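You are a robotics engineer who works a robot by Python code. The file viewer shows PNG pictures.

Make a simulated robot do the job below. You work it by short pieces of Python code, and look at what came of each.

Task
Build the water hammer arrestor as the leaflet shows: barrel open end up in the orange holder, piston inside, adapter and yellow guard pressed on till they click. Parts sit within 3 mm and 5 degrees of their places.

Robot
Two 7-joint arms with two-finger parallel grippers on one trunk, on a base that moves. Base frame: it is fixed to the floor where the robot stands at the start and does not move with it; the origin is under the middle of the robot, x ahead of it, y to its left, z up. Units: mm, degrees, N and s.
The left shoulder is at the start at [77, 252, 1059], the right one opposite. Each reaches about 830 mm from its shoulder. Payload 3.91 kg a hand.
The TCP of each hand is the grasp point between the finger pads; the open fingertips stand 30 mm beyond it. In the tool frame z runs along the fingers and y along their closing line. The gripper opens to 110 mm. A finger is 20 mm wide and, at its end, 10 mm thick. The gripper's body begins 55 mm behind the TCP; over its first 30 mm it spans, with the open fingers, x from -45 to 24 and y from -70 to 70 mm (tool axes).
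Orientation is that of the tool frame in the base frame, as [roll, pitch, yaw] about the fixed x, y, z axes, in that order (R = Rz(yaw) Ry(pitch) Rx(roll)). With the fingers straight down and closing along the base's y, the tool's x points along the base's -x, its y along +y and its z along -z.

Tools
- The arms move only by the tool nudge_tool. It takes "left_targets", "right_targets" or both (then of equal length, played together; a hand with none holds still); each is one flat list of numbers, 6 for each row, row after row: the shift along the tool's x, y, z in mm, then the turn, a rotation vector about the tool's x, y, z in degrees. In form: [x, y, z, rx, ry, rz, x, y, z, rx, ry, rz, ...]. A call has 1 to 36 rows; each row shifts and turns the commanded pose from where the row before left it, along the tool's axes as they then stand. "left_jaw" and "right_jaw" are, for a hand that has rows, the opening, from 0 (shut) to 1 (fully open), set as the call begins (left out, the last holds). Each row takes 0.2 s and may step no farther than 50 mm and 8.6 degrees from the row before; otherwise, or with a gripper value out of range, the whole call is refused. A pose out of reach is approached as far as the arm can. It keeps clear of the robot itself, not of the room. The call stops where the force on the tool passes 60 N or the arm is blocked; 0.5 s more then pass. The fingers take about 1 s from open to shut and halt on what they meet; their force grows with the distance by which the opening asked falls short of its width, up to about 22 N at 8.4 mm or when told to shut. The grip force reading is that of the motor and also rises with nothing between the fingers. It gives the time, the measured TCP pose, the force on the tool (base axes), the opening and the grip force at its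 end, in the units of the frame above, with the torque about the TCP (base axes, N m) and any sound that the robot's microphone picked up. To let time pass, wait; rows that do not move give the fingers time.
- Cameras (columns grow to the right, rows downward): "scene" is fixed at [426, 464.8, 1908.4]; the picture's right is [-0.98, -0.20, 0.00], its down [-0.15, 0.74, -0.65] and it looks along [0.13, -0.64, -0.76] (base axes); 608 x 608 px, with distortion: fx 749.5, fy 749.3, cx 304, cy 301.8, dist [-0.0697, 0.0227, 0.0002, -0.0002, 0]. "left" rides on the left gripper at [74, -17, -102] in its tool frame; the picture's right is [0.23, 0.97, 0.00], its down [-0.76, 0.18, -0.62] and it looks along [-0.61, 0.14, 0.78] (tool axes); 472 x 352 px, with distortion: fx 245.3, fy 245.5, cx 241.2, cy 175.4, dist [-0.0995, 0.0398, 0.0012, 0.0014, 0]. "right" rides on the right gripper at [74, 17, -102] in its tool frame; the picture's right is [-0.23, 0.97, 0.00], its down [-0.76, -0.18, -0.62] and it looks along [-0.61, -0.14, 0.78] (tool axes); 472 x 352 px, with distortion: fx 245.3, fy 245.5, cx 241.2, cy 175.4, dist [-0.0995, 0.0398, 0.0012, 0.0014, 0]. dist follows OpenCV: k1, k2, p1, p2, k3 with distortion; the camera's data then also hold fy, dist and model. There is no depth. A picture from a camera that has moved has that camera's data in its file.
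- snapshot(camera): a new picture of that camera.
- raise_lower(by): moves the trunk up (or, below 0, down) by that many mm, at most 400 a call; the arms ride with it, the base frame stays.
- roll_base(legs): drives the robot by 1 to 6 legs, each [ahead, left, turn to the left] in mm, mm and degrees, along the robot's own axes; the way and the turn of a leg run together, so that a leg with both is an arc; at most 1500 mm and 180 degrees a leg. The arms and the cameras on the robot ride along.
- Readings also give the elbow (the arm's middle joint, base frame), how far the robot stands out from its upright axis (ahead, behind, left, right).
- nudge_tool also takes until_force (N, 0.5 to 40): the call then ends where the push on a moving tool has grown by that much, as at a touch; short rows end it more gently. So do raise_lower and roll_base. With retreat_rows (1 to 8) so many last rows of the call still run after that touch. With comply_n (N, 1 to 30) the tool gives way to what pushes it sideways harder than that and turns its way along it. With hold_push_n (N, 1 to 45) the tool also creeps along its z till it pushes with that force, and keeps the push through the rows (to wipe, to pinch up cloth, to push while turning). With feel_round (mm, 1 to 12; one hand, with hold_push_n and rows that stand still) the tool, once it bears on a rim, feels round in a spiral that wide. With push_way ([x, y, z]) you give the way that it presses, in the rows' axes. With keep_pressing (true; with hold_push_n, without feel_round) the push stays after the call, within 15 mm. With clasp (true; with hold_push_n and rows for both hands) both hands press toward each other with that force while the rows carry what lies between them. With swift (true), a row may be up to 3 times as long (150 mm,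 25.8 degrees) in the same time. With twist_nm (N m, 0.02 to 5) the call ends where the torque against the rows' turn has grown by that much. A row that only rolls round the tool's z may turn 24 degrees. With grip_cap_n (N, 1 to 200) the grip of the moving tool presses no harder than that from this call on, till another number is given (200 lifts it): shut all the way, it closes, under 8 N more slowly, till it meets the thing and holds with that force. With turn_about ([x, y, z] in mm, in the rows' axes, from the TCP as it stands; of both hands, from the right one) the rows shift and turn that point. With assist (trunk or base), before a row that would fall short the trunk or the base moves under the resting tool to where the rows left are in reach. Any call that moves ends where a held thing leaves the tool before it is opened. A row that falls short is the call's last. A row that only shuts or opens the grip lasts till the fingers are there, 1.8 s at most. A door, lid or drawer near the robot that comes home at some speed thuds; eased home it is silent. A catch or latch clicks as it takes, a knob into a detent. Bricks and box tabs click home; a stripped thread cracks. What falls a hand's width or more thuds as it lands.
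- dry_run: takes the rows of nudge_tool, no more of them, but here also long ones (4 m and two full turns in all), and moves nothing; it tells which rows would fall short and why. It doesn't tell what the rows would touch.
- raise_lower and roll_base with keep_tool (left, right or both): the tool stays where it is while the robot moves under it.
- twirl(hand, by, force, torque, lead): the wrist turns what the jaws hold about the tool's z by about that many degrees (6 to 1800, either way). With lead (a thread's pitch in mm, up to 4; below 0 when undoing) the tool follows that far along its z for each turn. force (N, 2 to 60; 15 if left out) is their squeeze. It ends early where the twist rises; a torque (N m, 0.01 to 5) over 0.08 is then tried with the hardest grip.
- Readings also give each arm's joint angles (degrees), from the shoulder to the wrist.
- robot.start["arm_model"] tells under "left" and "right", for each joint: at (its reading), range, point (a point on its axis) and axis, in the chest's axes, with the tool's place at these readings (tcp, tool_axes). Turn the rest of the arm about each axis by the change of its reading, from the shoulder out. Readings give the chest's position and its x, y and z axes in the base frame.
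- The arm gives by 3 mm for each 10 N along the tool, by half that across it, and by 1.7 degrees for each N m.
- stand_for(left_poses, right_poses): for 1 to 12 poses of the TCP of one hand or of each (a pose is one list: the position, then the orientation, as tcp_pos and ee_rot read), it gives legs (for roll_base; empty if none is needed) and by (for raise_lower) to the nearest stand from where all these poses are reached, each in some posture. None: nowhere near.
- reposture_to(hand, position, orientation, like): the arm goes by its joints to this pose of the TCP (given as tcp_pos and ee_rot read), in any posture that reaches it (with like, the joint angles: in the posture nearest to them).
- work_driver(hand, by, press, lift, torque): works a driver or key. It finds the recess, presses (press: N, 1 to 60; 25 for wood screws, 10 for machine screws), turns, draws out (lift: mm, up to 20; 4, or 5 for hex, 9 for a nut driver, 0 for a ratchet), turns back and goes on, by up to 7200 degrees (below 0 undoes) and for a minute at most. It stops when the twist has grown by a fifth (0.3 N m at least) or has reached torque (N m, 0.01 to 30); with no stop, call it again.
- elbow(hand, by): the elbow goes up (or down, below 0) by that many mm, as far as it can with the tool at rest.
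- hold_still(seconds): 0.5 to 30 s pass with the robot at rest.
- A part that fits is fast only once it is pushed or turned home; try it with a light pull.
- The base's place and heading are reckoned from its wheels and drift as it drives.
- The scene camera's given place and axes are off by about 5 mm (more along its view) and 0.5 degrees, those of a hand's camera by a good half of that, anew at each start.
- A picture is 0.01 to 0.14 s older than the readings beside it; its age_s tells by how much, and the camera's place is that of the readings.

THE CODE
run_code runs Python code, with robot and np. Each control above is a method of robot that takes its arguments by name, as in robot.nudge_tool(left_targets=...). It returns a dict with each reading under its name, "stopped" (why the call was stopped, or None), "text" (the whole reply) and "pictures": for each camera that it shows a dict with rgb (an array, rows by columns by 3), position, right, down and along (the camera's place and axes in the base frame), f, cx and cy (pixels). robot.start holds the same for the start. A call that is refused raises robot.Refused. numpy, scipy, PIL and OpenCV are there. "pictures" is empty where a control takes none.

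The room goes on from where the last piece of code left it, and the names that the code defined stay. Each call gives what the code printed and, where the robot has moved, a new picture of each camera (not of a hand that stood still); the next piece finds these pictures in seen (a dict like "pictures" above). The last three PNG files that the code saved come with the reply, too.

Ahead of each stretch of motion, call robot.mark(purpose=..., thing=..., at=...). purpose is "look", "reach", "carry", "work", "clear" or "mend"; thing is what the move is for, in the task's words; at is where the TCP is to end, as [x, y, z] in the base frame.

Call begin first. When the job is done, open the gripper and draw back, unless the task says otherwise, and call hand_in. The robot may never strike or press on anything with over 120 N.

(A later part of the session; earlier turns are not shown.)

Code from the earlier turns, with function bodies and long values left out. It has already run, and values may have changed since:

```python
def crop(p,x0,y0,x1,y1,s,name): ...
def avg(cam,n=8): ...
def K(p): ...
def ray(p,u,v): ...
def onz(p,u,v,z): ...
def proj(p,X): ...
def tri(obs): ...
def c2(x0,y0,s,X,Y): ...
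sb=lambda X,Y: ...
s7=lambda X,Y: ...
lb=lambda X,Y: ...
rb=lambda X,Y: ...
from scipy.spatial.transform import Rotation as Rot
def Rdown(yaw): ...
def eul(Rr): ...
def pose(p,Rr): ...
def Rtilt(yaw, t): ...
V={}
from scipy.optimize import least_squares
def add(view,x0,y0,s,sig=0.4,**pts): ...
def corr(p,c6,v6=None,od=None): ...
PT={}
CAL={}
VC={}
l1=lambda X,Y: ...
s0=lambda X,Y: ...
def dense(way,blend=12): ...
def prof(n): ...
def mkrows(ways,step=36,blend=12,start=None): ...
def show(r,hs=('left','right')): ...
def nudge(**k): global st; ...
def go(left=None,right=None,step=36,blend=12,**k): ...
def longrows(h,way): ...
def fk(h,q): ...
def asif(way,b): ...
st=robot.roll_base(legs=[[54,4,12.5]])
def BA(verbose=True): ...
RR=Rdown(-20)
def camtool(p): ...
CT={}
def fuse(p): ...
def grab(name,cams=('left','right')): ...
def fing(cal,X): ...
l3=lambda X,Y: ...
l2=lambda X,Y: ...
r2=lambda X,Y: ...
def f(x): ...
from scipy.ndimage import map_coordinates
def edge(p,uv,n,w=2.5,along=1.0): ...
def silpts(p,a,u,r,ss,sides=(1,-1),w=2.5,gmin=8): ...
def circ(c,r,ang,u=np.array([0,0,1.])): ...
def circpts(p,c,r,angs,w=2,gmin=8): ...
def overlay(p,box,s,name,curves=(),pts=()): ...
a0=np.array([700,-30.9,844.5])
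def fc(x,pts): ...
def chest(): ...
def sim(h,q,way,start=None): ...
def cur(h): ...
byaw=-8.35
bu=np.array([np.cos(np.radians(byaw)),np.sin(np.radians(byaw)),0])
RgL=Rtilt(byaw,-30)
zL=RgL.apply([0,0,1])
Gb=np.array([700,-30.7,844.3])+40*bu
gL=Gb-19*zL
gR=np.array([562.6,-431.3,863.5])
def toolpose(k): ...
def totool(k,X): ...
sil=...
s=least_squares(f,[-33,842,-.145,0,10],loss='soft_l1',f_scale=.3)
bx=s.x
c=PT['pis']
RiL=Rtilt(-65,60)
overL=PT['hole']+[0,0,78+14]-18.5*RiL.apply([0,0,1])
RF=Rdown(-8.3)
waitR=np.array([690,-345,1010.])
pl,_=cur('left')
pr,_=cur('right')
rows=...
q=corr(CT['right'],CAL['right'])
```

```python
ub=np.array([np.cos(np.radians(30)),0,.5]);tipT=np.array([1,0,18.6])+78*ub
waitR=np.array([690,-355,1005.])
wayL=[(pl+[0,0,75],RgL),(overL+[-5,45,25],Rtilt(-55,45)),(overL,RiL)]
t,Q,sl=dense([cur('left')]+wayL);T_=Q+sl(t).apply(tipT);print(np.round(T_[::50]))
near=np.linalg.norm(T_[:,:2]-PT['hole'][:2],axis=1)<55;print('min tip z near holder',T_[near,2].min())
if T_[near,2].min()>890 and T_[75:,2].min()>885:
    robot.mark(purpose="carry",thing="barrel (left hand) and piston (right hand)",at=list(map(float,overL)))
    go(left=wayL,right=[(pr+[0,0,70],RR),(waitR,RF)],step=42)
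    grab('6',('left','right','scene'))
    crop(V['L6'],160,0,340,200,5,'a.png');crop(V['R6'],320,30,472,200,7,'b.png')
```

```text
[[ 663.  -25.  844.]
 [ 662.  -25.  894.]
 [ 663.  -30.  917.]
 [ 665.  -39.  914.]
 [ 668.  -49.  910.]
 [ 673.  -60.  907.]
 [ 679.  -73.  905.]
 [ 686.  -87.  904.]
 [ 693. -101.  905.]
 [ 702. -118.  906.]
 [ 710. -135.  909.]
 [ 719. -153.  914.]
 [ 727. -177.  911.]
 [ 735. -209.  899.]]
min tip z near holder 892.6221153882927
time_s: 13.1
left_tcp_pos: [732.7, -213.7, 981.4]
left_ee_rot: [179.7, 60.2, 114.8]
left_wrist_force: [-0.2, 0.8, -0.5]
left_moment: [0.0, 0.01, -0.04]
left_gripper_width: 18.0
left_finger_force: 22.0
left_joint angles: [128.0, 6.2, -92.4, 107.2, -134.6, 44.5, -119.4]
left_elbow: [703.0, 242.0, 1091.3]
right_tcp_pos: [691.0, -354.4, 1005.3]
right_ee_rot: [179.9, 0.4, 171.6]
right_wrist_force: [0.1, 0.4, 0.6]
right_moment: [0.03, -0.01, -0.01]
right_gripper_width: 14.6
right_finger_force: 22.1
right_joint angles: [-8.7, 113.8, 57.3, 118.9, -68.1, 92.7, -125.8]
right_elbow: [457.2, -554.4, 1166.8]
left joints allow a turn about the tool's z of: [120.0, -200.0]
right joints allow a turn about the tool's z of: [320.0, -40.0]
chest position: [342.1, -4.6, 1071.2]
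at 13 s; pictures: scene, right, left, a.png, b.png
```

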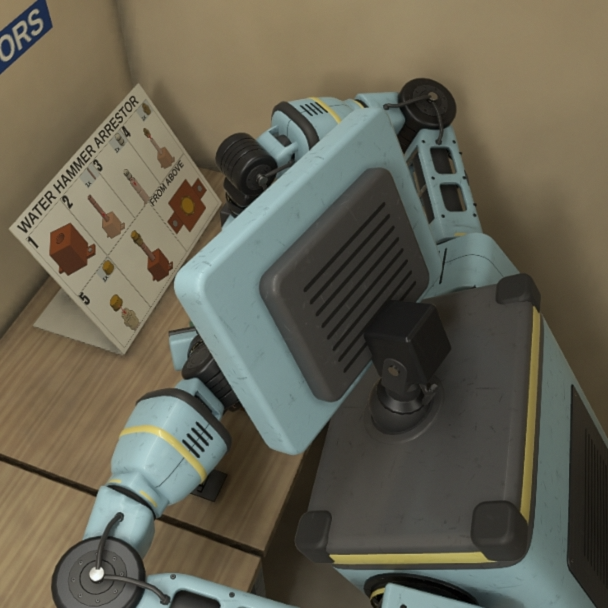

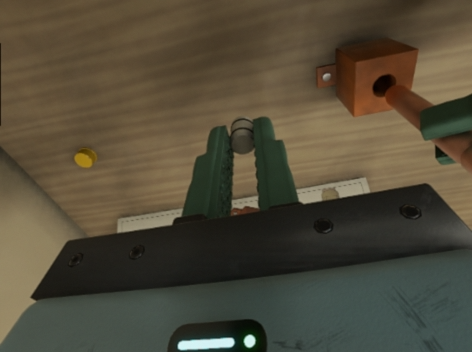

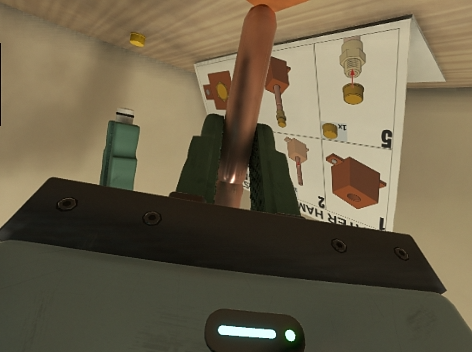

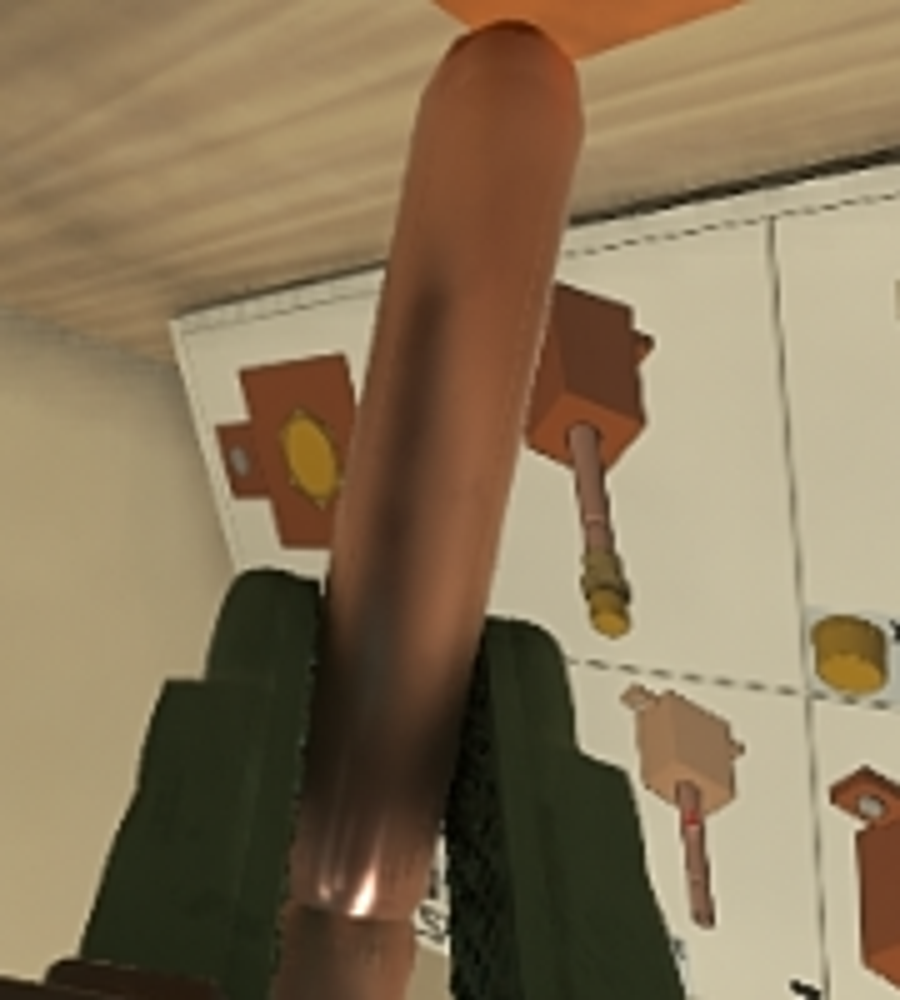

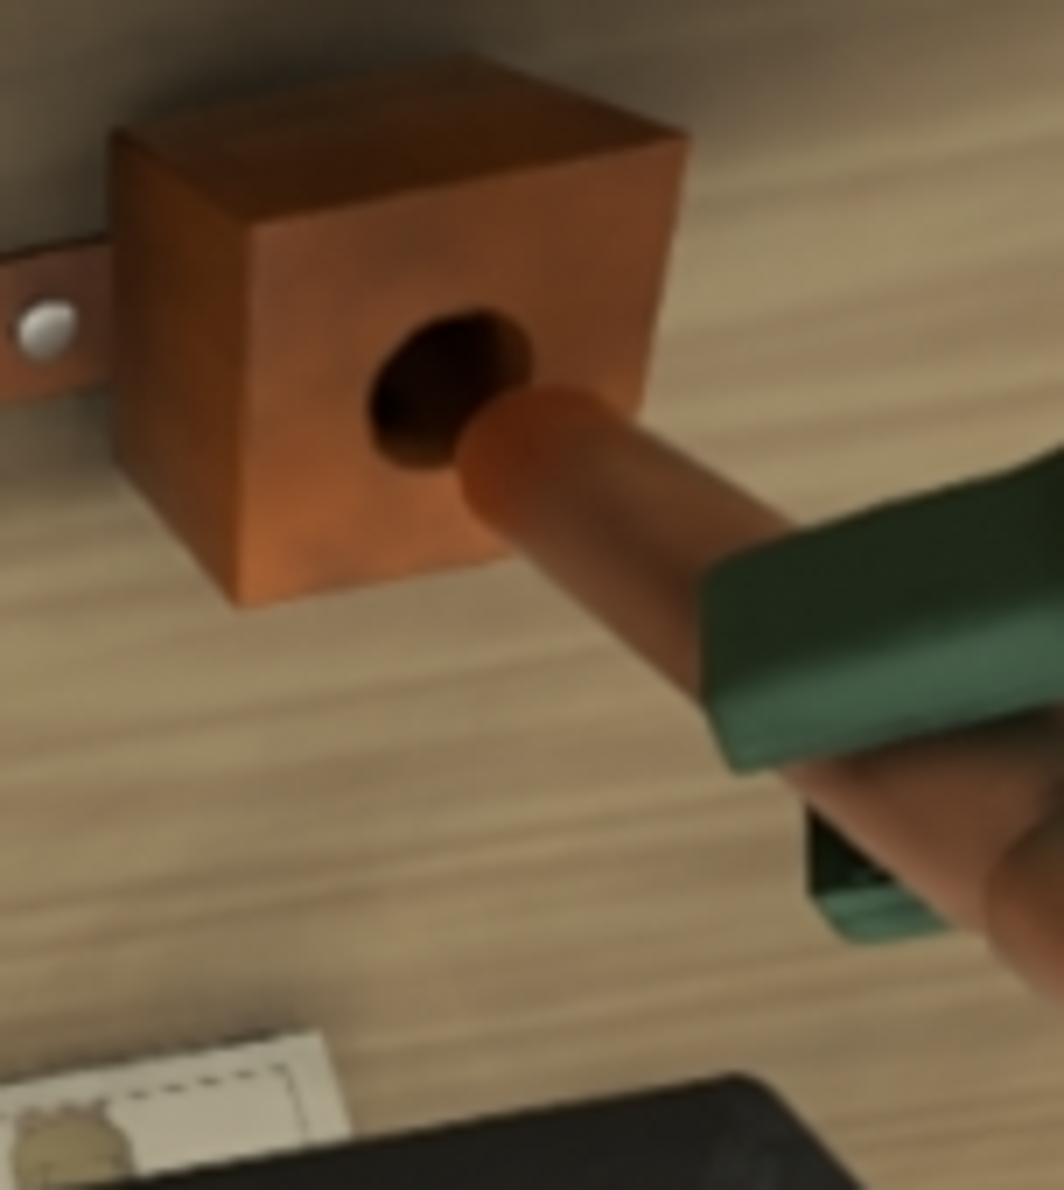

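```python
add('R6',320,30,7,hs2=(46,328),hnlb=(472,53),hnrb=(110,131),hnlt=(691,134),hnrt=(250,226),hfrt=(238,609),hole=(451,388))
add('L6',160,0,5,sig=.8,hfrt=(553,68))
crop(V['L6'],100,20,160,140,9,'a.png');crop(V['R6'],65,140,105,180,20,'b.png')
BA()
T,Rr=toolpose('L6');print(T,'tip',T+Rr.apply(tipT),'axis',Rr.apply(ub))
Z=np.array([0,0,1.])
def fitcyl(sil,x0,z0,tilt=True,r=None):
    rs=[ray(*o) for o in sil]
    def f(x):
        a=np.array([x[0],x[1],z0]);u=np.array([x[2],x[3],1.]);u/=np.linalg.norm(u)
        return np.r_[[(abs((a-o)@np.cross(u,d))/np.linalg.norm(np.cross(u,d))-x[4])/(np.linalg.norm(a-o)/s_[0]['f']) for (o,d),s_ in zip(rs,sil)],x[2:4]*(1 if tilt else 1e5),0 if r is None else (x[4]-r)*1e3]
    s=least_squares(f,x0,loss='soft_l1',f_scale=.3,x_scale=[1,1,.01,.01,1]);print('cyl xy',s.x[:2],'tilt',np.degrees(s.x[2:4]),'r',round(s.x[4],2),'rms',round(np.std(s.fun),2),len(sil));return s.x
a=T+Rr.apply(tipT)
sil=silpts(VC['L6'],a,Z,9.3,range(12,60,3))+silpts(VC['R6'],a,Z,9.3,range(12,46,2))
x=fitcyl(sil,[a[0],a[1],0,0,9.3],895)
hp=sum([circpts(VC[k],PT['hole'],10.8,range(0,360,15),1.5) for k in('L1','L2','R6')],[])
s=least_squares(fc,list(PT['hole'])+[10],args=(hp,),loss='soft_l1',f_scale=.3);print('hole',s.x,np.std(s.fun));hx=s.x
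print('centre of block',(PT['hnlt']+PT['hnrt']+PT['hflt']+PT['hfrt'])/4)
```

```text
cost 84.99919666843584 dof 183 od [ 5.15 -1.22  0.08  0.61 -0.52  0.03]
left [ 2.25  2.41  0.37 -0.05  0.15 -0.04] sd [0.38 0.37 0.5  0.11 0.12 0.09]
right [-0.26  0.6   0.17 -0.12 -0.08 -0.03] sd [0.37 0.37 0.61 0.1  0.09 0.09]
scene [-0.51  1.39 11.99 -0.73 -0.21 -0.15] sd [3.37 3.41 2.69 0.15 0.16 0.19]
ad [ 667.69 -181.74  855.2 ] [0.52 0.46 0.91]
c1 [664.79 -50.88 822.82] [0.45 0.37 0.74]
c2 [671.67  -1.56 822.95] [0.49 0.43 0.75]
c3 [810.05 -21.56 822.84] [0.56 0.49 0.8 ]
c4 [802.62 -70.6  822.92] [0.51 0.44 0.79]
gd [ 719.36 -608.65  829.96] [1.37 1.56 2.24]
hflb [ 770.9  -205.06  819.54] [0.48 0.5  0.74]
hflt [ 770.74 -205.12  878.46] [0.51 0.48 0.63]
hfrt [ 763.28 -259.32  878.24] [0.49 0.45 0.58]
hnlb [ 716.77 -197.22  819.6 ] [0.42 0.4  0.68]
hnlt [ 716.61 -197.36  878.32] [0.41 0.39 0.6 ]
hnrb [ 709.18 -251.61  819.56] [0.46 0.41 0.73]
hnrt [ 708.77 -251.69  878.26] [0.45 0.4  0.63]
hole [ 739.7  -228.24  878.65] [0.47 0.43 0.62]
hs [ 745.44 -188.91  825.83] [0.47 0.77 1.28]
hs2 [ 745.6  -261.83  796.06] [16.66  8.42 41.1 ]
pis [ 563.43 -432.56  841.03] [0.64 0.55 1.34]
sA [734.69 -55.34 826.06] [0.41 0.36 0.89]
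sB [740.31 -17.6  825.89] [0.43 0.42 0.92]
  res S0 hnlb [-0.32  0.9 ]
[ 732.07 -213.32  981.82] tip [ 739.03 -227.65  893.72] axis [ 0. -0. -1.]
cyl xy [ 739.59 -229.12] tilt [-0.41  0.1 ] r 9.36 rms 0.46 66
hole [ 739.94 -228.36  879.11   11.  ] 0.42216764431080595
centre of block [ 739.85 -228.38  878.32]
at 13 s; pictures: a.png, b.png
```

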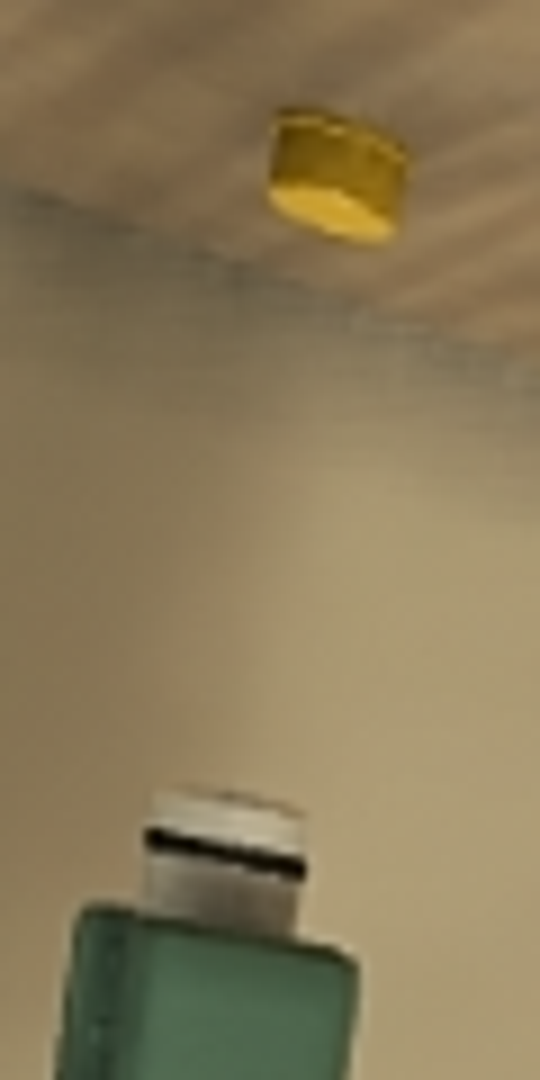

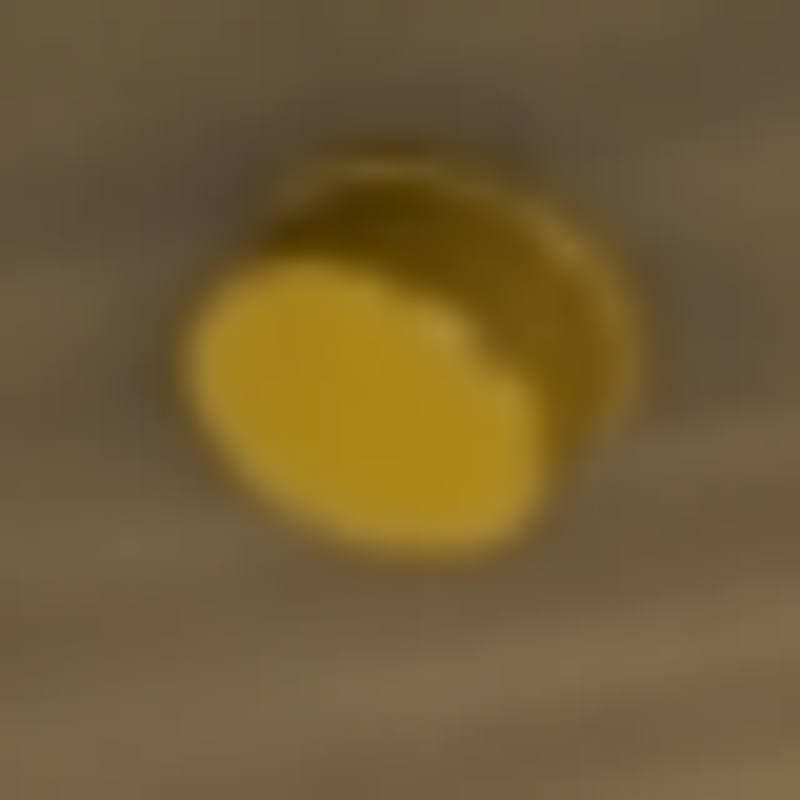

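```python
add('R6',65,140,20,gd=(365,410));add('L6',100,20,9,gd=(334,214))
def wrows(h,deltas):
    _,Rr=cur(h);return [float(a) for d in deltas for a in list(Rr.inv().apply(d))+[0,0,0]]
robot.mark(purpose="carry",thing="barrel",at=[732.5,-213,914])
nudge(left_targets=wrows('left',[[.2,.15,-5]]*2+[[0,0,-5]]*9+[[0,0,-2]]*9),until_force=4)
grab('7');crop(V['L7'],160,0,340,200,5,'a.png');crop(V['R7'],320,30,472,200,7,'b.png')
```

```text
time_s: 17.2
left_tcp_pos: [733.1, -214.3, 919.3]
left_ee_rot: [180.0, 60.1, 115.2]
left_wrist_force: [-0.3, 0.1, -0.2]
left_moment: [-0.02, -0.03, -0.01]
left_gripper_width: 18.0
left_finger_force: 22.3
left_joint angles: [119.7, 5.9, -95.7, 106.6, -145.0, 43.7, -117.2]
left_elbow: [703.4, 239.2, 1044.0]
left joints allow a turn about the tool's z of: [100.0, -190.0]
chest position: [342.1, -4.4, 1071.2]
stopped in row 18 (left hand): the force on the tool changed by as much as was asked; the commanded pose now lies on the row's line, as far along as the tool got
at 17 s; pictures: scene, left, a.png, b.png
```

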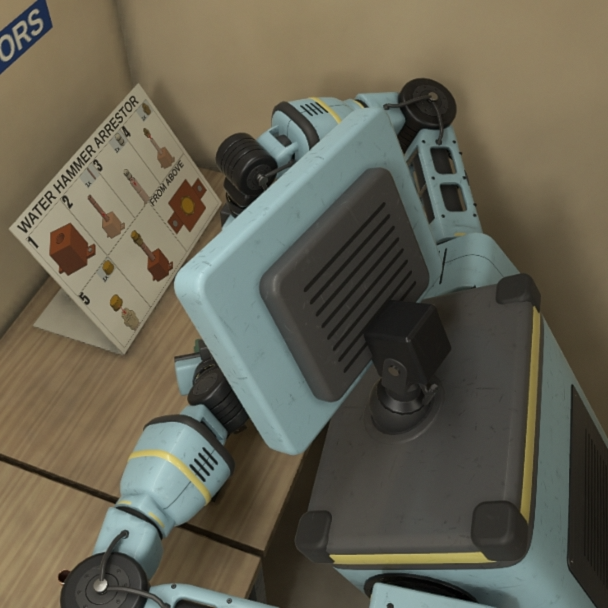

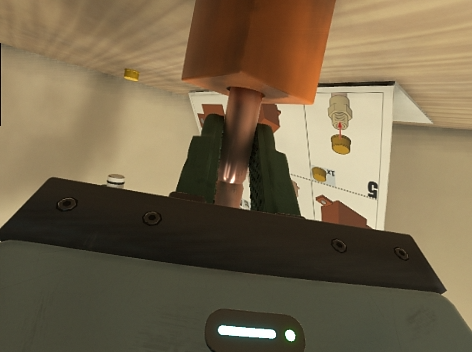

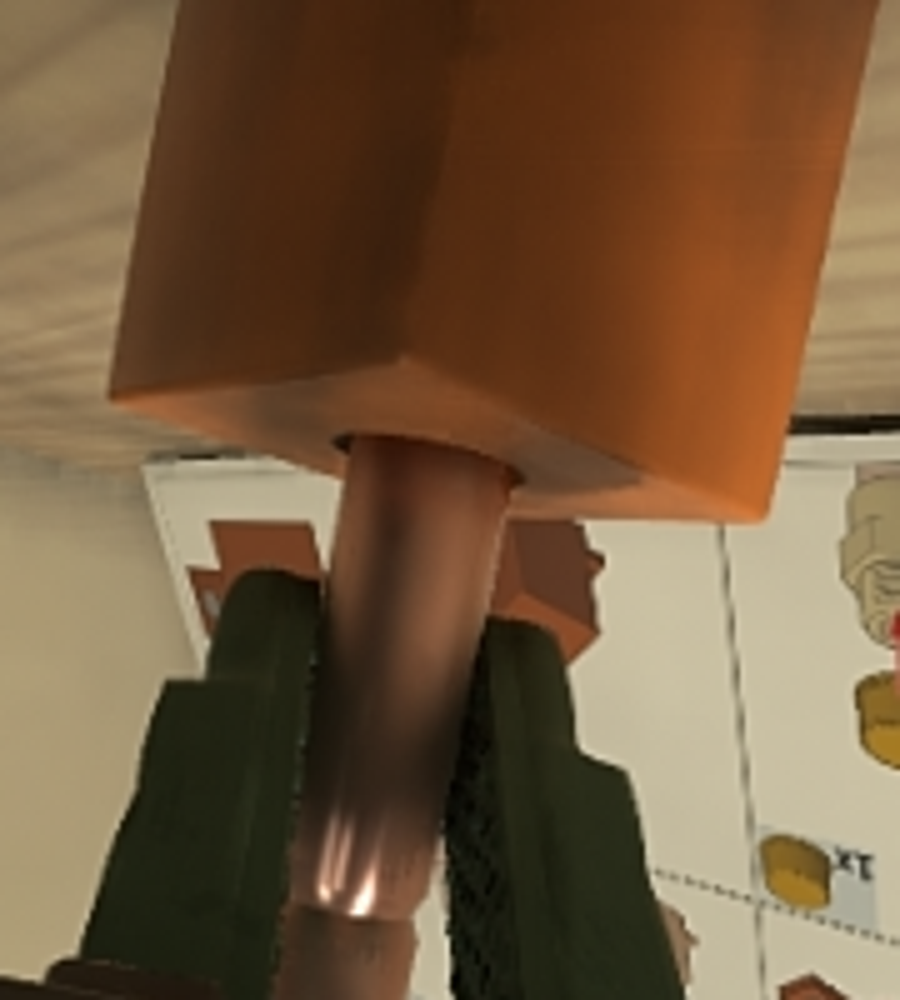

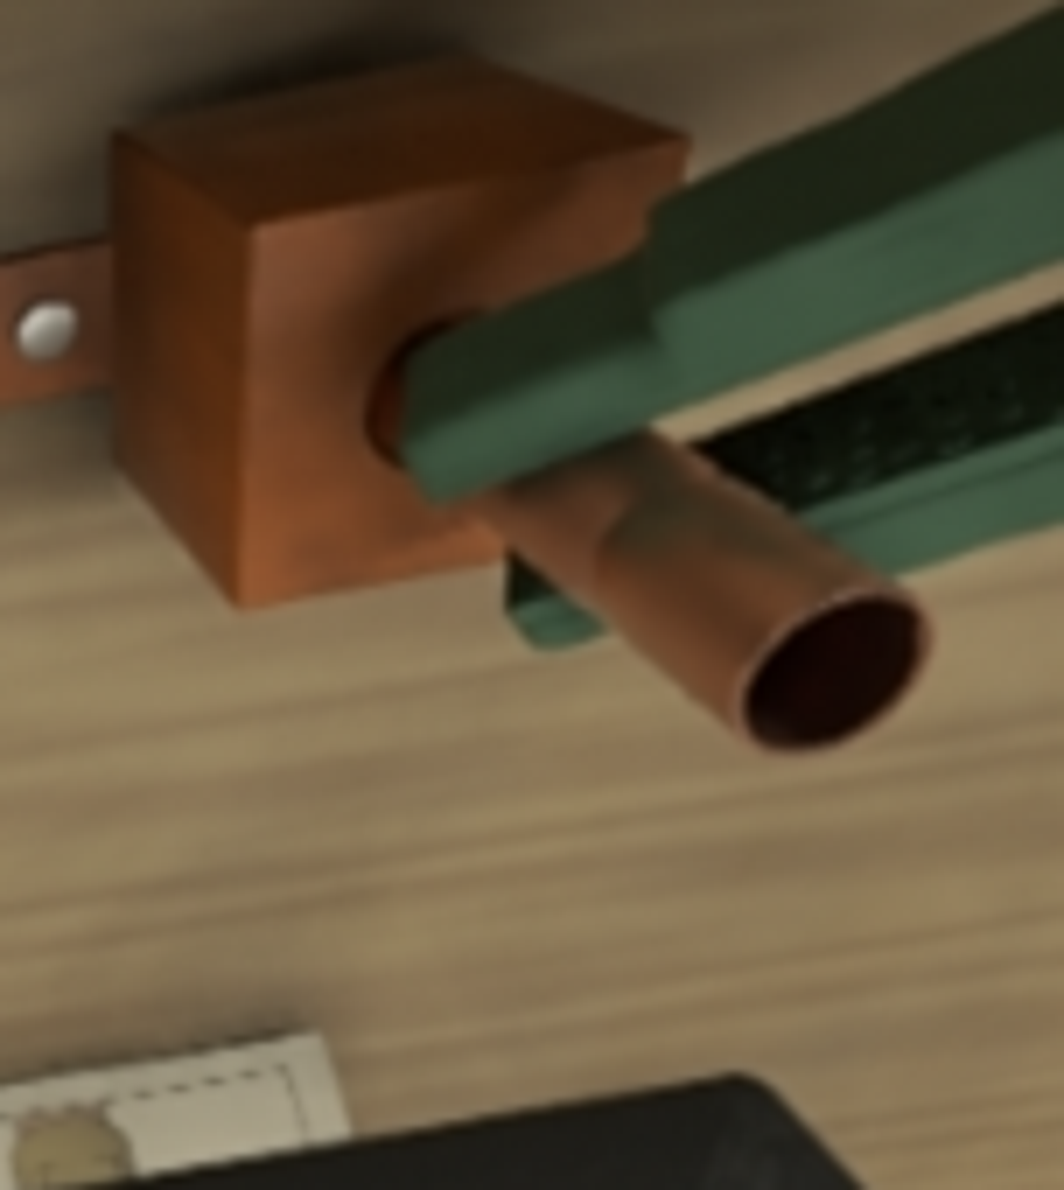

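```python
add('L7',160,0,5,hnlt=(405,356),hnrt=(108,398),hflt=(768,521))
pl,Rl=cur('left');zl=Rl.apply(Z)
parkL=np.array([772,-72,985.]);RpL=Rtilt(-99,60)
rows=mkrows(dict(left=[(pl-45*zl,Rl),(parkL,RpL)]),step=36,blend=8)
rows['left_targets']=[0.]*6+rows['left_targets']
d=robot.dry_run(**rows);print(d['text'])
for q,e in sim('left',st['left_joint angles'],[(pl-45*zl,Rl),(parkL,RpL)])[::5]: print(np.round(q),np.round(e))
if d['text'].startswith('every'):
    robot.mark(purpose="clear",thing="barrel",at=list(map(float,parkL)))
    nudge(**rows,left_jaw=.36)
    grab('8');crop(V['L8'],170,20,310,180,7,'a.png');crop(V['R8'],320,30,472,200,7,'b.png')
```

```text
every row is in reach
[ 120.    6.  -96.  107. -145.   44. -117.] [ 701.  241. 1043.]
[ 123.   13.  -94.  116. -142.   45. -117.] [ 700.  278. 1060.]
[ 129.   19.  -99.  114. -129.   30. -131.] [ 693.  315. 1095.]
[ 149.   18. -120.  111.  -87.    3. -164.] [ 668.  315. 1191.]
[ 128.   28.  -95.  106.  -64.   29. -206.] [ 679.  366. 1087.]
[ 122.   29.  -86.  100.  -54.   42. -222.] [ 677.  374. 1061.]
time_s: 20.4
left_tcp_pos: [771.9, -70.1, 984.1]
left_ee_rot: [179.9, 60.1, 80.8]
left_wrist_force: [0.4, 0.6, 0.2]
left_moment: [0.02, -0.01, -0.01]
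left_gripper_width: 40.2
left_finger_force: 0.0
left_joint angles: [164.4, 9.3, -145.2, 100.2, -131.5, -38.9, -119.6]
left_elbow: [633.9, 273.4, 1262.4]
left joints allow a turn about the tool's z of: [70.0, -290.0]
chest position: [342.0, -4.5, 1071.1]
at 20 s; pictures: scene, left, a.png, b.png
```

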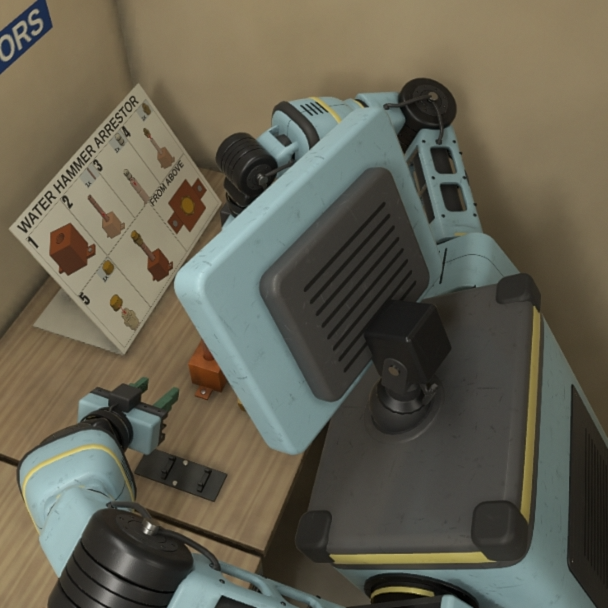

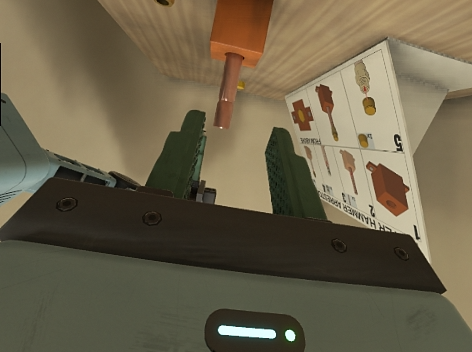

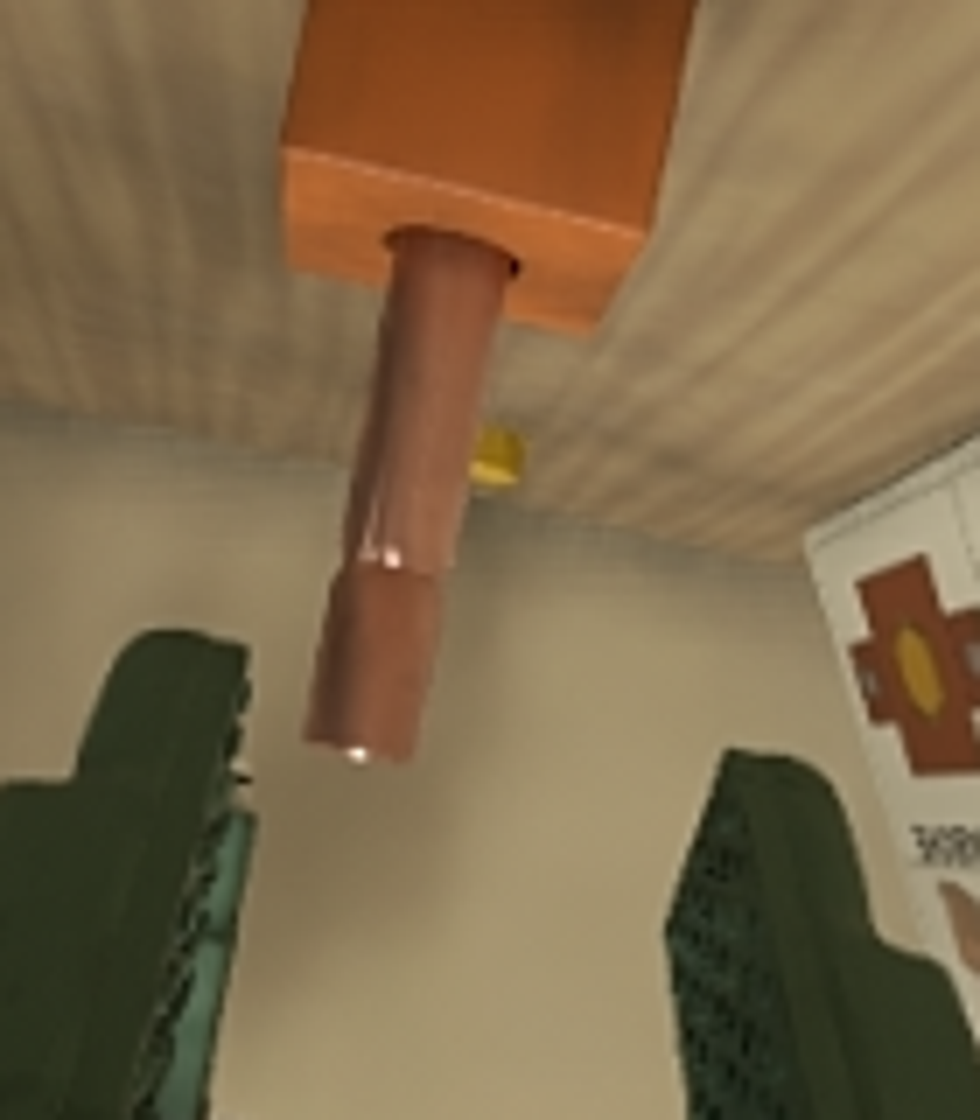

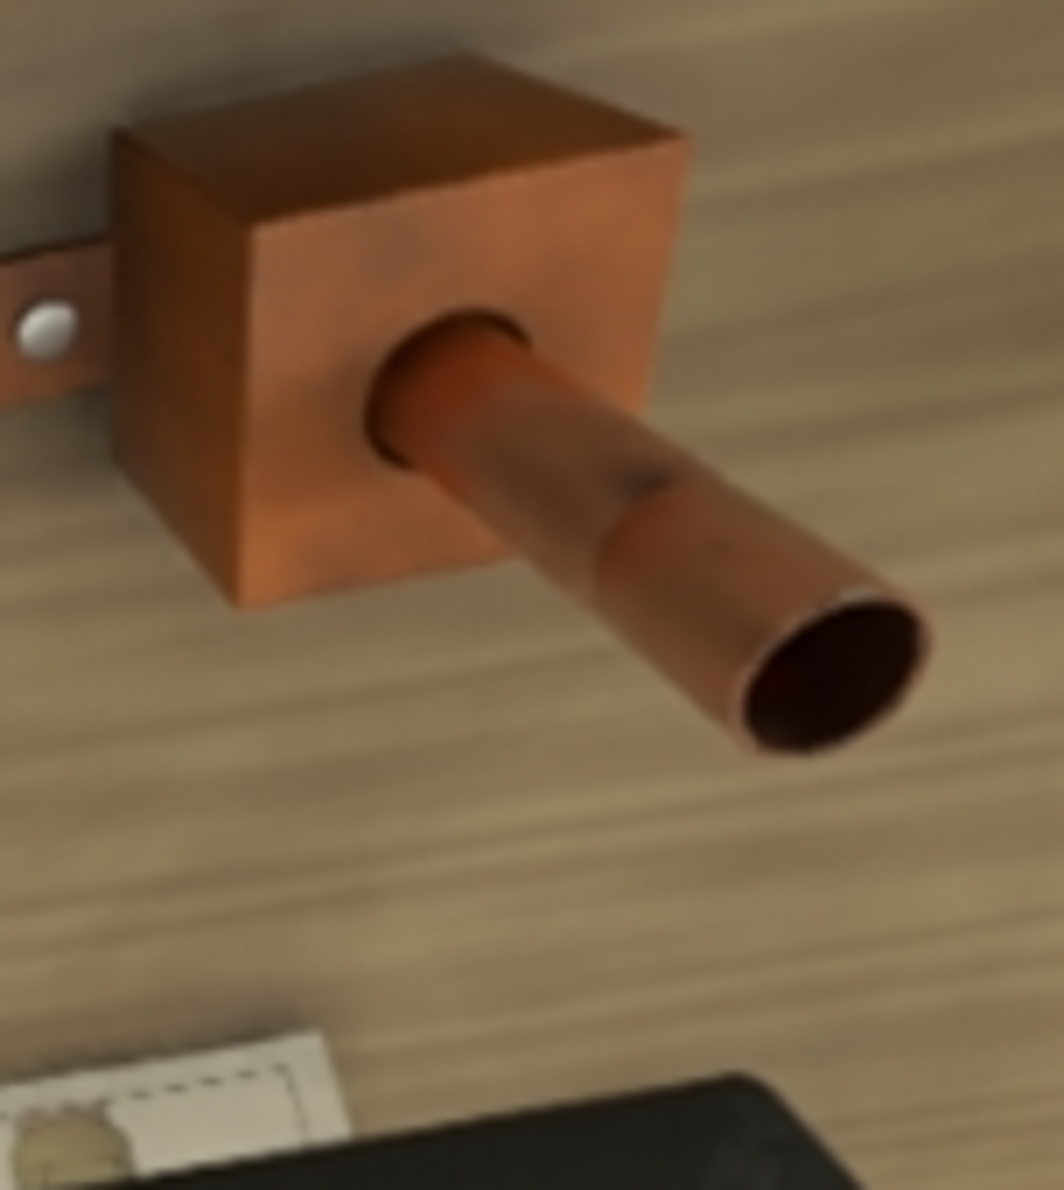

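```python
add('L8',170,20,7,hnlt=(280,146),hflt=(650,235),hfrt=(591,337),hnrt=(286,265),mouth=(357,751))
add('R6',320,30,7,mouth=(833,675))
BA();VC['R8']=dict(VC['R6'],rgb=V['R8']['rgb'])
m=PT['mouth'];a=np.array([m[0],m[1],880.])
sil=silpts(VC['L8'],a,Z,9.3,list(range(10,46,2))+list(range(58,78,2)))+silpts(VC['R8'],a,Z,9.3,list(range(10,46,2))+list(range(58,78,2)))
x=fitcyl(sil,[a[0],a[1],0,0,9.3],m[2])
mp=circpts(VC['R8'],m,8.3,range(0,360,10),1.5)
s=least_squares(lambda y:fc([y[0],y[1],m[2],y[2]]*np.ones(4),mp),[m[0],m[1],8.3],loss='soft_l1',f_scale=.3);print('bore',s.x)
# piston bottom from L6 in the right tool frame
o,dd=ray(VC['L6'],*c2(100,20,9,229,797));T6,R6_=toolpose('R6');o=R6_.inv().apply(o-T6);dd=R6_.inv().apply(dd);pb=o-dd*o[1]/dd[1];print('piston bottom in tool',pb)
pbT=np.array([0.3,0,44.])
overR=m+[0,0,6]-RF.apply(pbT);print(overR)
if 955<m[2]<967:
    robot.mark(purpose="carry",thing="piston",at=list(map(float,overR)))
    go(right=[(overR+[-12,-30,8],RF),(overR,RF)],step=28,blend=8)
    grab('9');crop(V['L9'],195,100,255,170,14,'a.png');crop(V['R9'],200,80,290,170,11,'b.png')
```

```text
cost 98.63253478852512 dof 202 od [ 5.27 -1.44  0.11  0.55 -0.89  0.06]
left [ 2.29  2.32 -0.16 -0.09  0.14  0.03] sd [0.34 0.33 0.41 0.09 0.1  0.08]
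right [-0.19  0.67 -0.22 -0.12 -0.08 -0.01] sd [0.36 0.35 0.55 0.09 0.09 0.08]
scene [-1.26  2.59 10.8  -0.66 -0.13 -0.04] sd [3.31 3.41 2.56 0.15 0.15 0.18]
ad [ 667.46 -181.64  855.88] [0.47 0.43 0.83]
c1 [664.72 -50.79 823.35] [0.41 0.34 0.64]
c2 [671.66  -1.49 823.47] [0.45 0.4  0.66]
c3 [810.03 -21.65 823.38] [0.52 0.46 0.71]
c4 [802.51 -70.67 823.47] [0.47 0.42 0.69]
gd [ 717.57 -606.44  833.93] [0.74 1.09 1.06]
hflb [ 770.63 -205.1   820.21] [0.39 0.45 0.61]
hflt [ 770.48 -205.23  879.09] [0.37 0.4  0.4 ]
hfrt [ 762.8  -259.17  879.02] [0.38 0.42 0.43]
hnlb [ 716.5  -197.09  820.29] [0.33 0.36 0.54]
hnlt [ 716.35 -197.23  879.15] [0.28 0.34 0.36]
hnrb [ 708.85 -251.44  820.27] [0.38 0.38 0.6 ]
hnrt [ 708.34 -251.56  879.06] [0.31 0.37 0.39]
hole [ 739.32 -228.13  879.41] [0.39 0.4  0.47]
hs [ 745.18 -188.85  826.53] [0.4  0.74 1.22]
hs2 [ 743.39 -262.58  801.38] [16.26  8.24 40.14]
mouth [ 739.8  -227.72  961.11] [0.49 0.57 0.54]
pis [ 563.04 -432.22  842.1 ] [0.57 0.51 1.22]
sA [734.6  -55.33 826.64] [0.36 0.34 0.79]
sB [740.27 -17.62 826.45] [0.39 0.39 0.82]
  res S0 hnlb [-0.34  0.97]
  res L6 hfrt [-1.88  1.32]
cyl xy [ 739.9  -228.14] tilt [0.02 0.14] r 9.31 rms 0.26 111
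bore [ 740.56 -227.62    8.35]
piston bottom in tool [ 1.6   0.   43.35]
[ 740.1  -227.76 1011.11]
time_s: 22.4
right_tcp_pos: [739.4, -227.9, 1010.4]
right_ee_rot: [-179.9, -0.1, 171.5]
right_wrist_force: [0.5, -0.4, 0.0]
right_moment: [0.01, 0.05, 0.02]
right_gripper_width: 14.6
right_finger_force: 22.2
right_joint angles: [-16.0, 137.4, 62.1, 110.6, -61.3, 82.8, -114.9]
right_elbow: [551.1, -468.4, 1226.1]
right joints allow a turn about the tool's z of: [290.0, -60.0]
chest position: [342.4, -3.4, 1072.7]
at 22 s; pictures: scene, right, a.png, b.png
```

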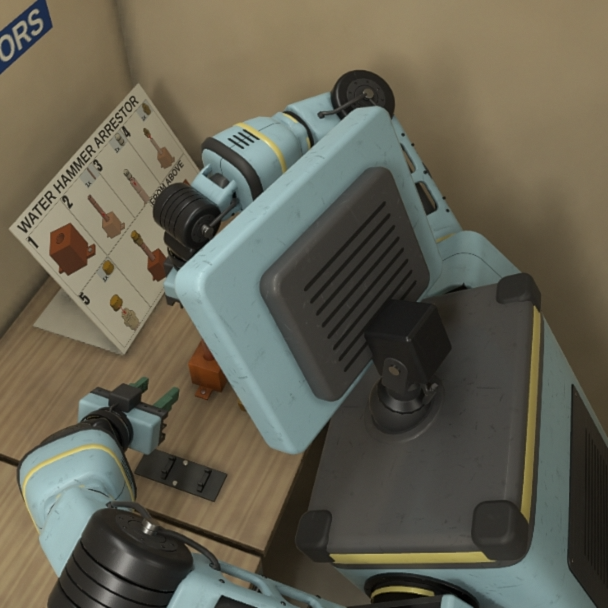

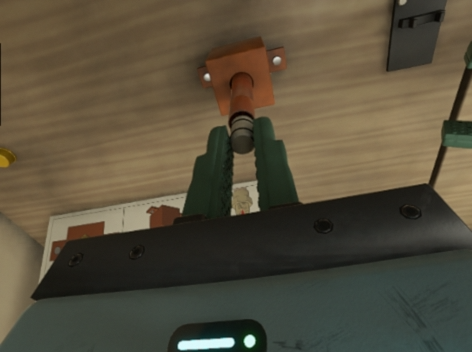

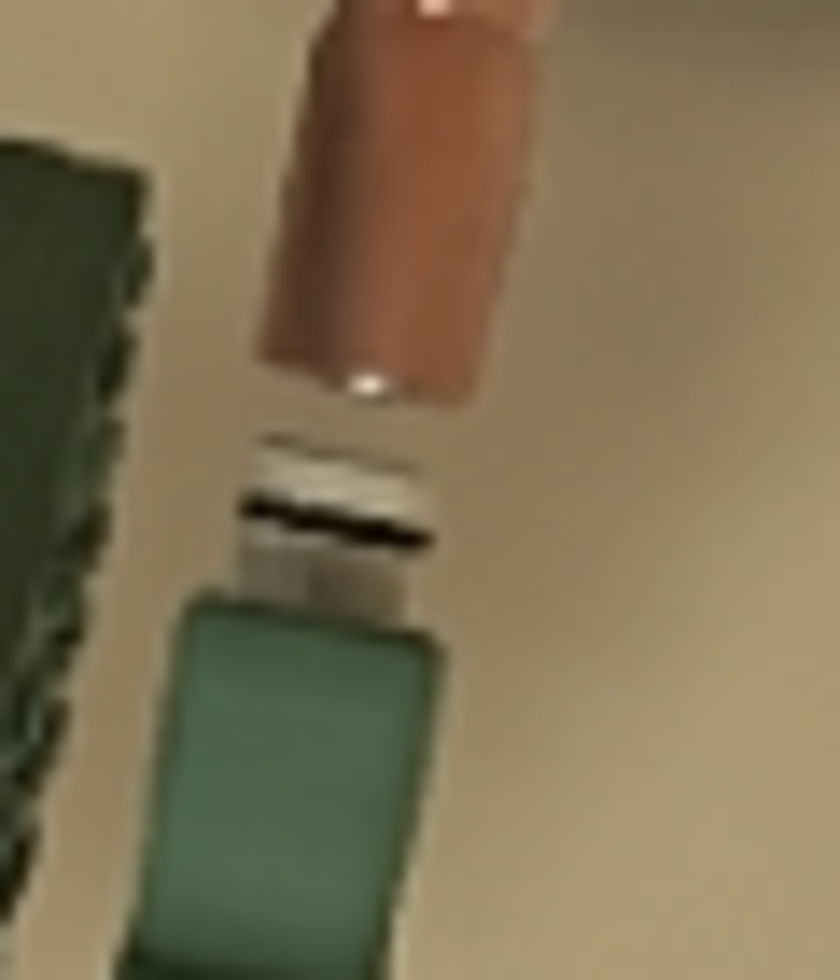

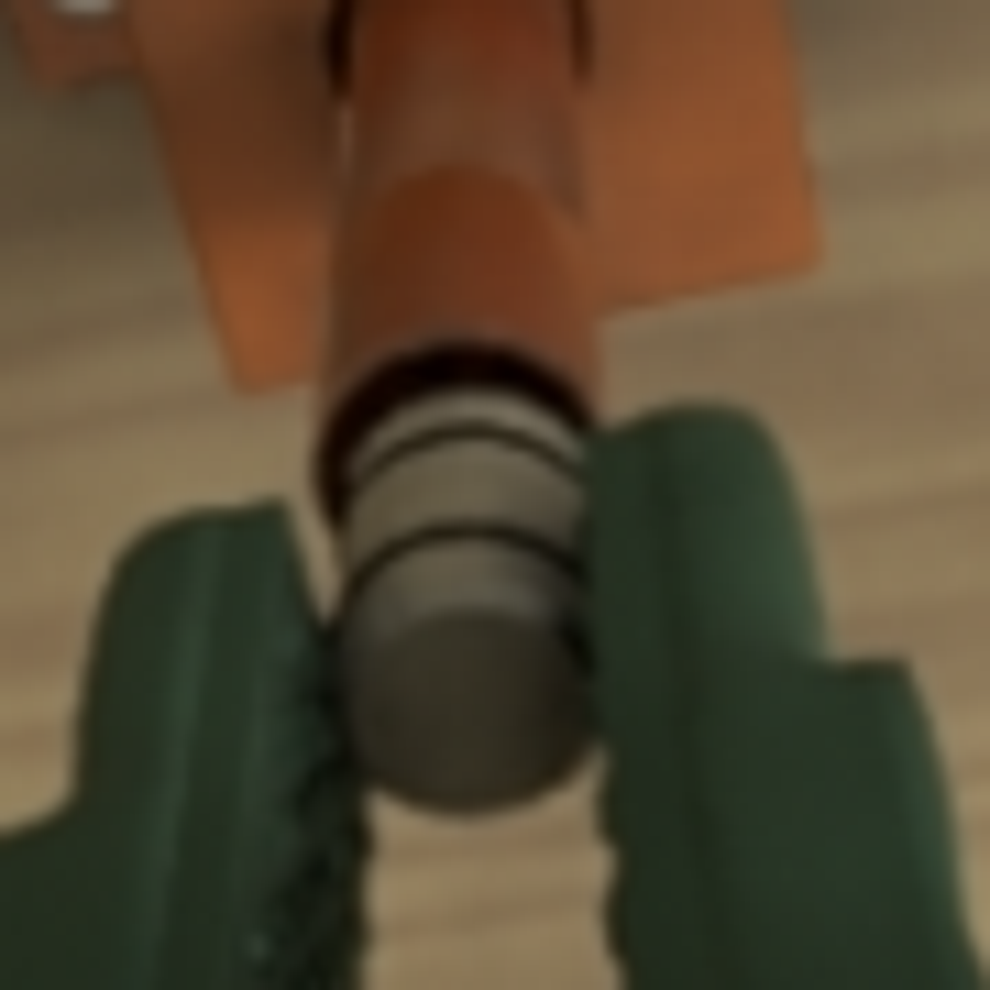

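```python
def onplane(p,u,v,c,n):
    o,d=ray(p,u,v);return o+d*((c-o)@n)/(d@n)
ex=-RF.apply([1,0,0]);ey=RF.apply([0,1,0])
l9=lambda X,Y:(VC['L9'],)+c2(195,100,14,X,Y)
mo=onplane(*l9(363,383),m,ey);ri=onplane(*l9(337,524),m,ey);bo=onplane(*l9(342,455),m,ey);ft=onplane(*l9(318,612),m+ey*10,ey)
print('mouth',mo,'ring',ri-mo,'bottom',bo-mo,'fingertip',ft-mo)
sil=silpts(VC['L9'],mo,Z,9.3,range(-25,-2,1));x=fitcyl(sil,[mo[0],mo[1],0,0,9.3],mo[2],tilt=False,r=9.3);print((x[:2]-mo[:2])@ex[:2])
def darkpts(p,c,r,angs,w=1.5):
    out=[];g=p['rgb'].astype(float).sum(2)
    for a in angs:
        q=proj(p,circ(c,r,[a,a+1]));tn=q[1]-q[0];tn/=np.linalg.norm(tn);n=np.array([-tn[1],tn[0]]);t=np.arange(-w,w,.05)
        v=map_coordinates(g,[q[0][1]+t*n[1],q[0][0]+t*n[0]],order=3);out.append((p,*(q[0]+t[v.argmin()]*n)))
    return out
def fitc(pts,c,r=None):
    s=least_squares(lambda y:fc(np.array([y[0],y[1],c[2],r or y[2]]),pts),[c[0],c[1],8.3],loss='soft_l1',f_scale=.2);return np.array([s.x[0],s.x[1],c[2]]),s.x[2]
p=VC['R9'];r9=lambda X,Y:(p,)+c2(200,80,11,X,Y)
c1_=onz(*r9(461,470),m[2]);mp=circpts(p,c1_,8.35,range(100,250,5),1.5);c1_,r1=fitc(mp,c1_)
c2_=onz(*r9(467,555),m[2]+(ri-mo)[2]);rp=darkpts(p,c2_,7.9,range(110,220,5));c2_,r2_=fitc(rp,c2_,7.9)
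print(c1_,r1,c2_,'ring-mouth',(c2_-c1_)@ex,(c2_-c1_)@ey)
overlay(p,(220,100,265,160),18,'a.png',[circ(c1_,r1,range(0,360,6)),circ(c2_,7.9,range(0,360,6))],mp+rp)
crop(p,190,30,300,125,10,'b.png')
```

```text
mouth [ 739.17 -227.62  961.23] ring [ 0.04 -0.01 11.74] bottom [-0.59  0.09  6.11] fingertip [ 1.17  9.93 18.89]
cyl xy [ 740.07 -223.6 ] tilt [-0.  0.] r 9.3 rms 0.22 46
0.30258487800777
[ 740.35 -228.78  961.11] 9.335215127877278 [ 739.31 -227.9   972.85] ring-mouth -1.1611677926581385 0.7210675382533558
at 22 s; pictures: a.png, b.png
```

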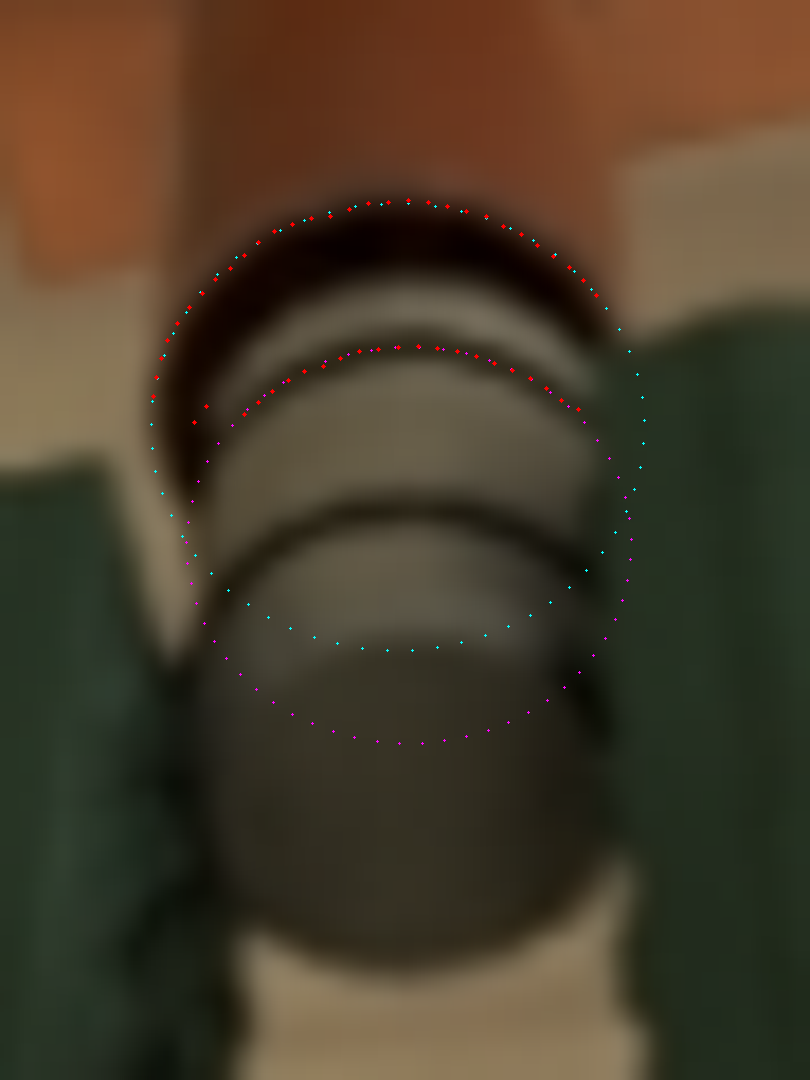

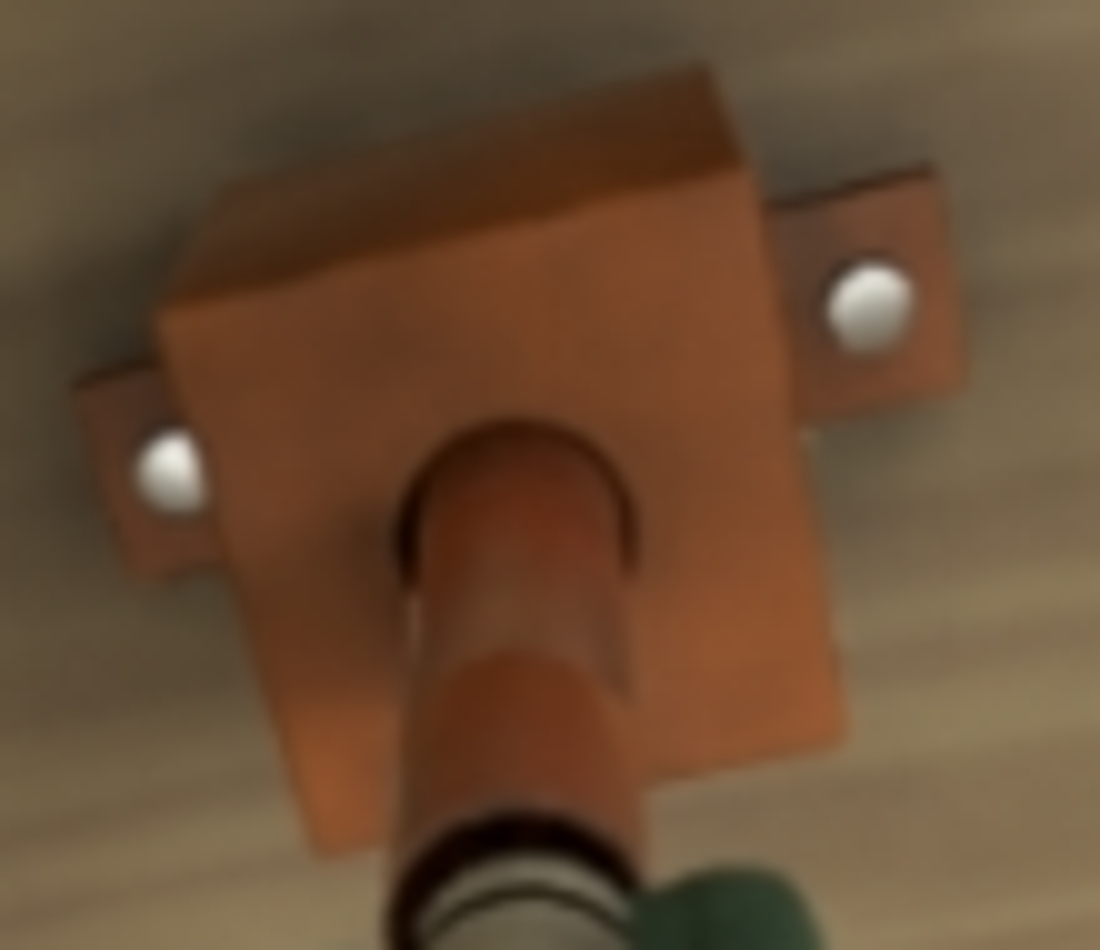

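```python
add('R9',190,30,10,hs=(870,307),hnlb=(710,61),hnrb=(222,186),hnlt=(749,163),hnrt=(152,313),hfrt=(313,862),hflt=(849,741))
robot.mark(purpose="carry",thing="piston",at=[739.6,-228.4,993.4])
nudge(right_targets=wrows('right',[.2*ex-.5*ey-2*Z]+[-2.5*Z]*6),until_force=4)
grab('10');crop(V['L10'],195,100,255,170,14,'a.png');crop(V['R10'],200,80,290,170,11,'b.png')
```

```text
time_s: 24.4
right_tcp_pos: [740.0, -228.1, 994.5]
right_ee_rot: [-179.9, -0.1, 171.6]
right_wrist_force: [0.1, 0.1, -0.2]
right_moment: [-0.01, -0.02, -0.04]
right_gripper_width: 14.6
right_finger_force: 22.0
right_joint angles: [-17.1, 137.2, 61.0, 112.0, -62.9, 80.8, -114.2]
right_elbow: [554.3, -472.3, 1217.4]
right joints allow a turn about the tool's z of: [290.0, -60.0]
chest position: [342.5, -3.3, 1072.7]
at 24 s; pictures: scene, right, a.png, b.png
```

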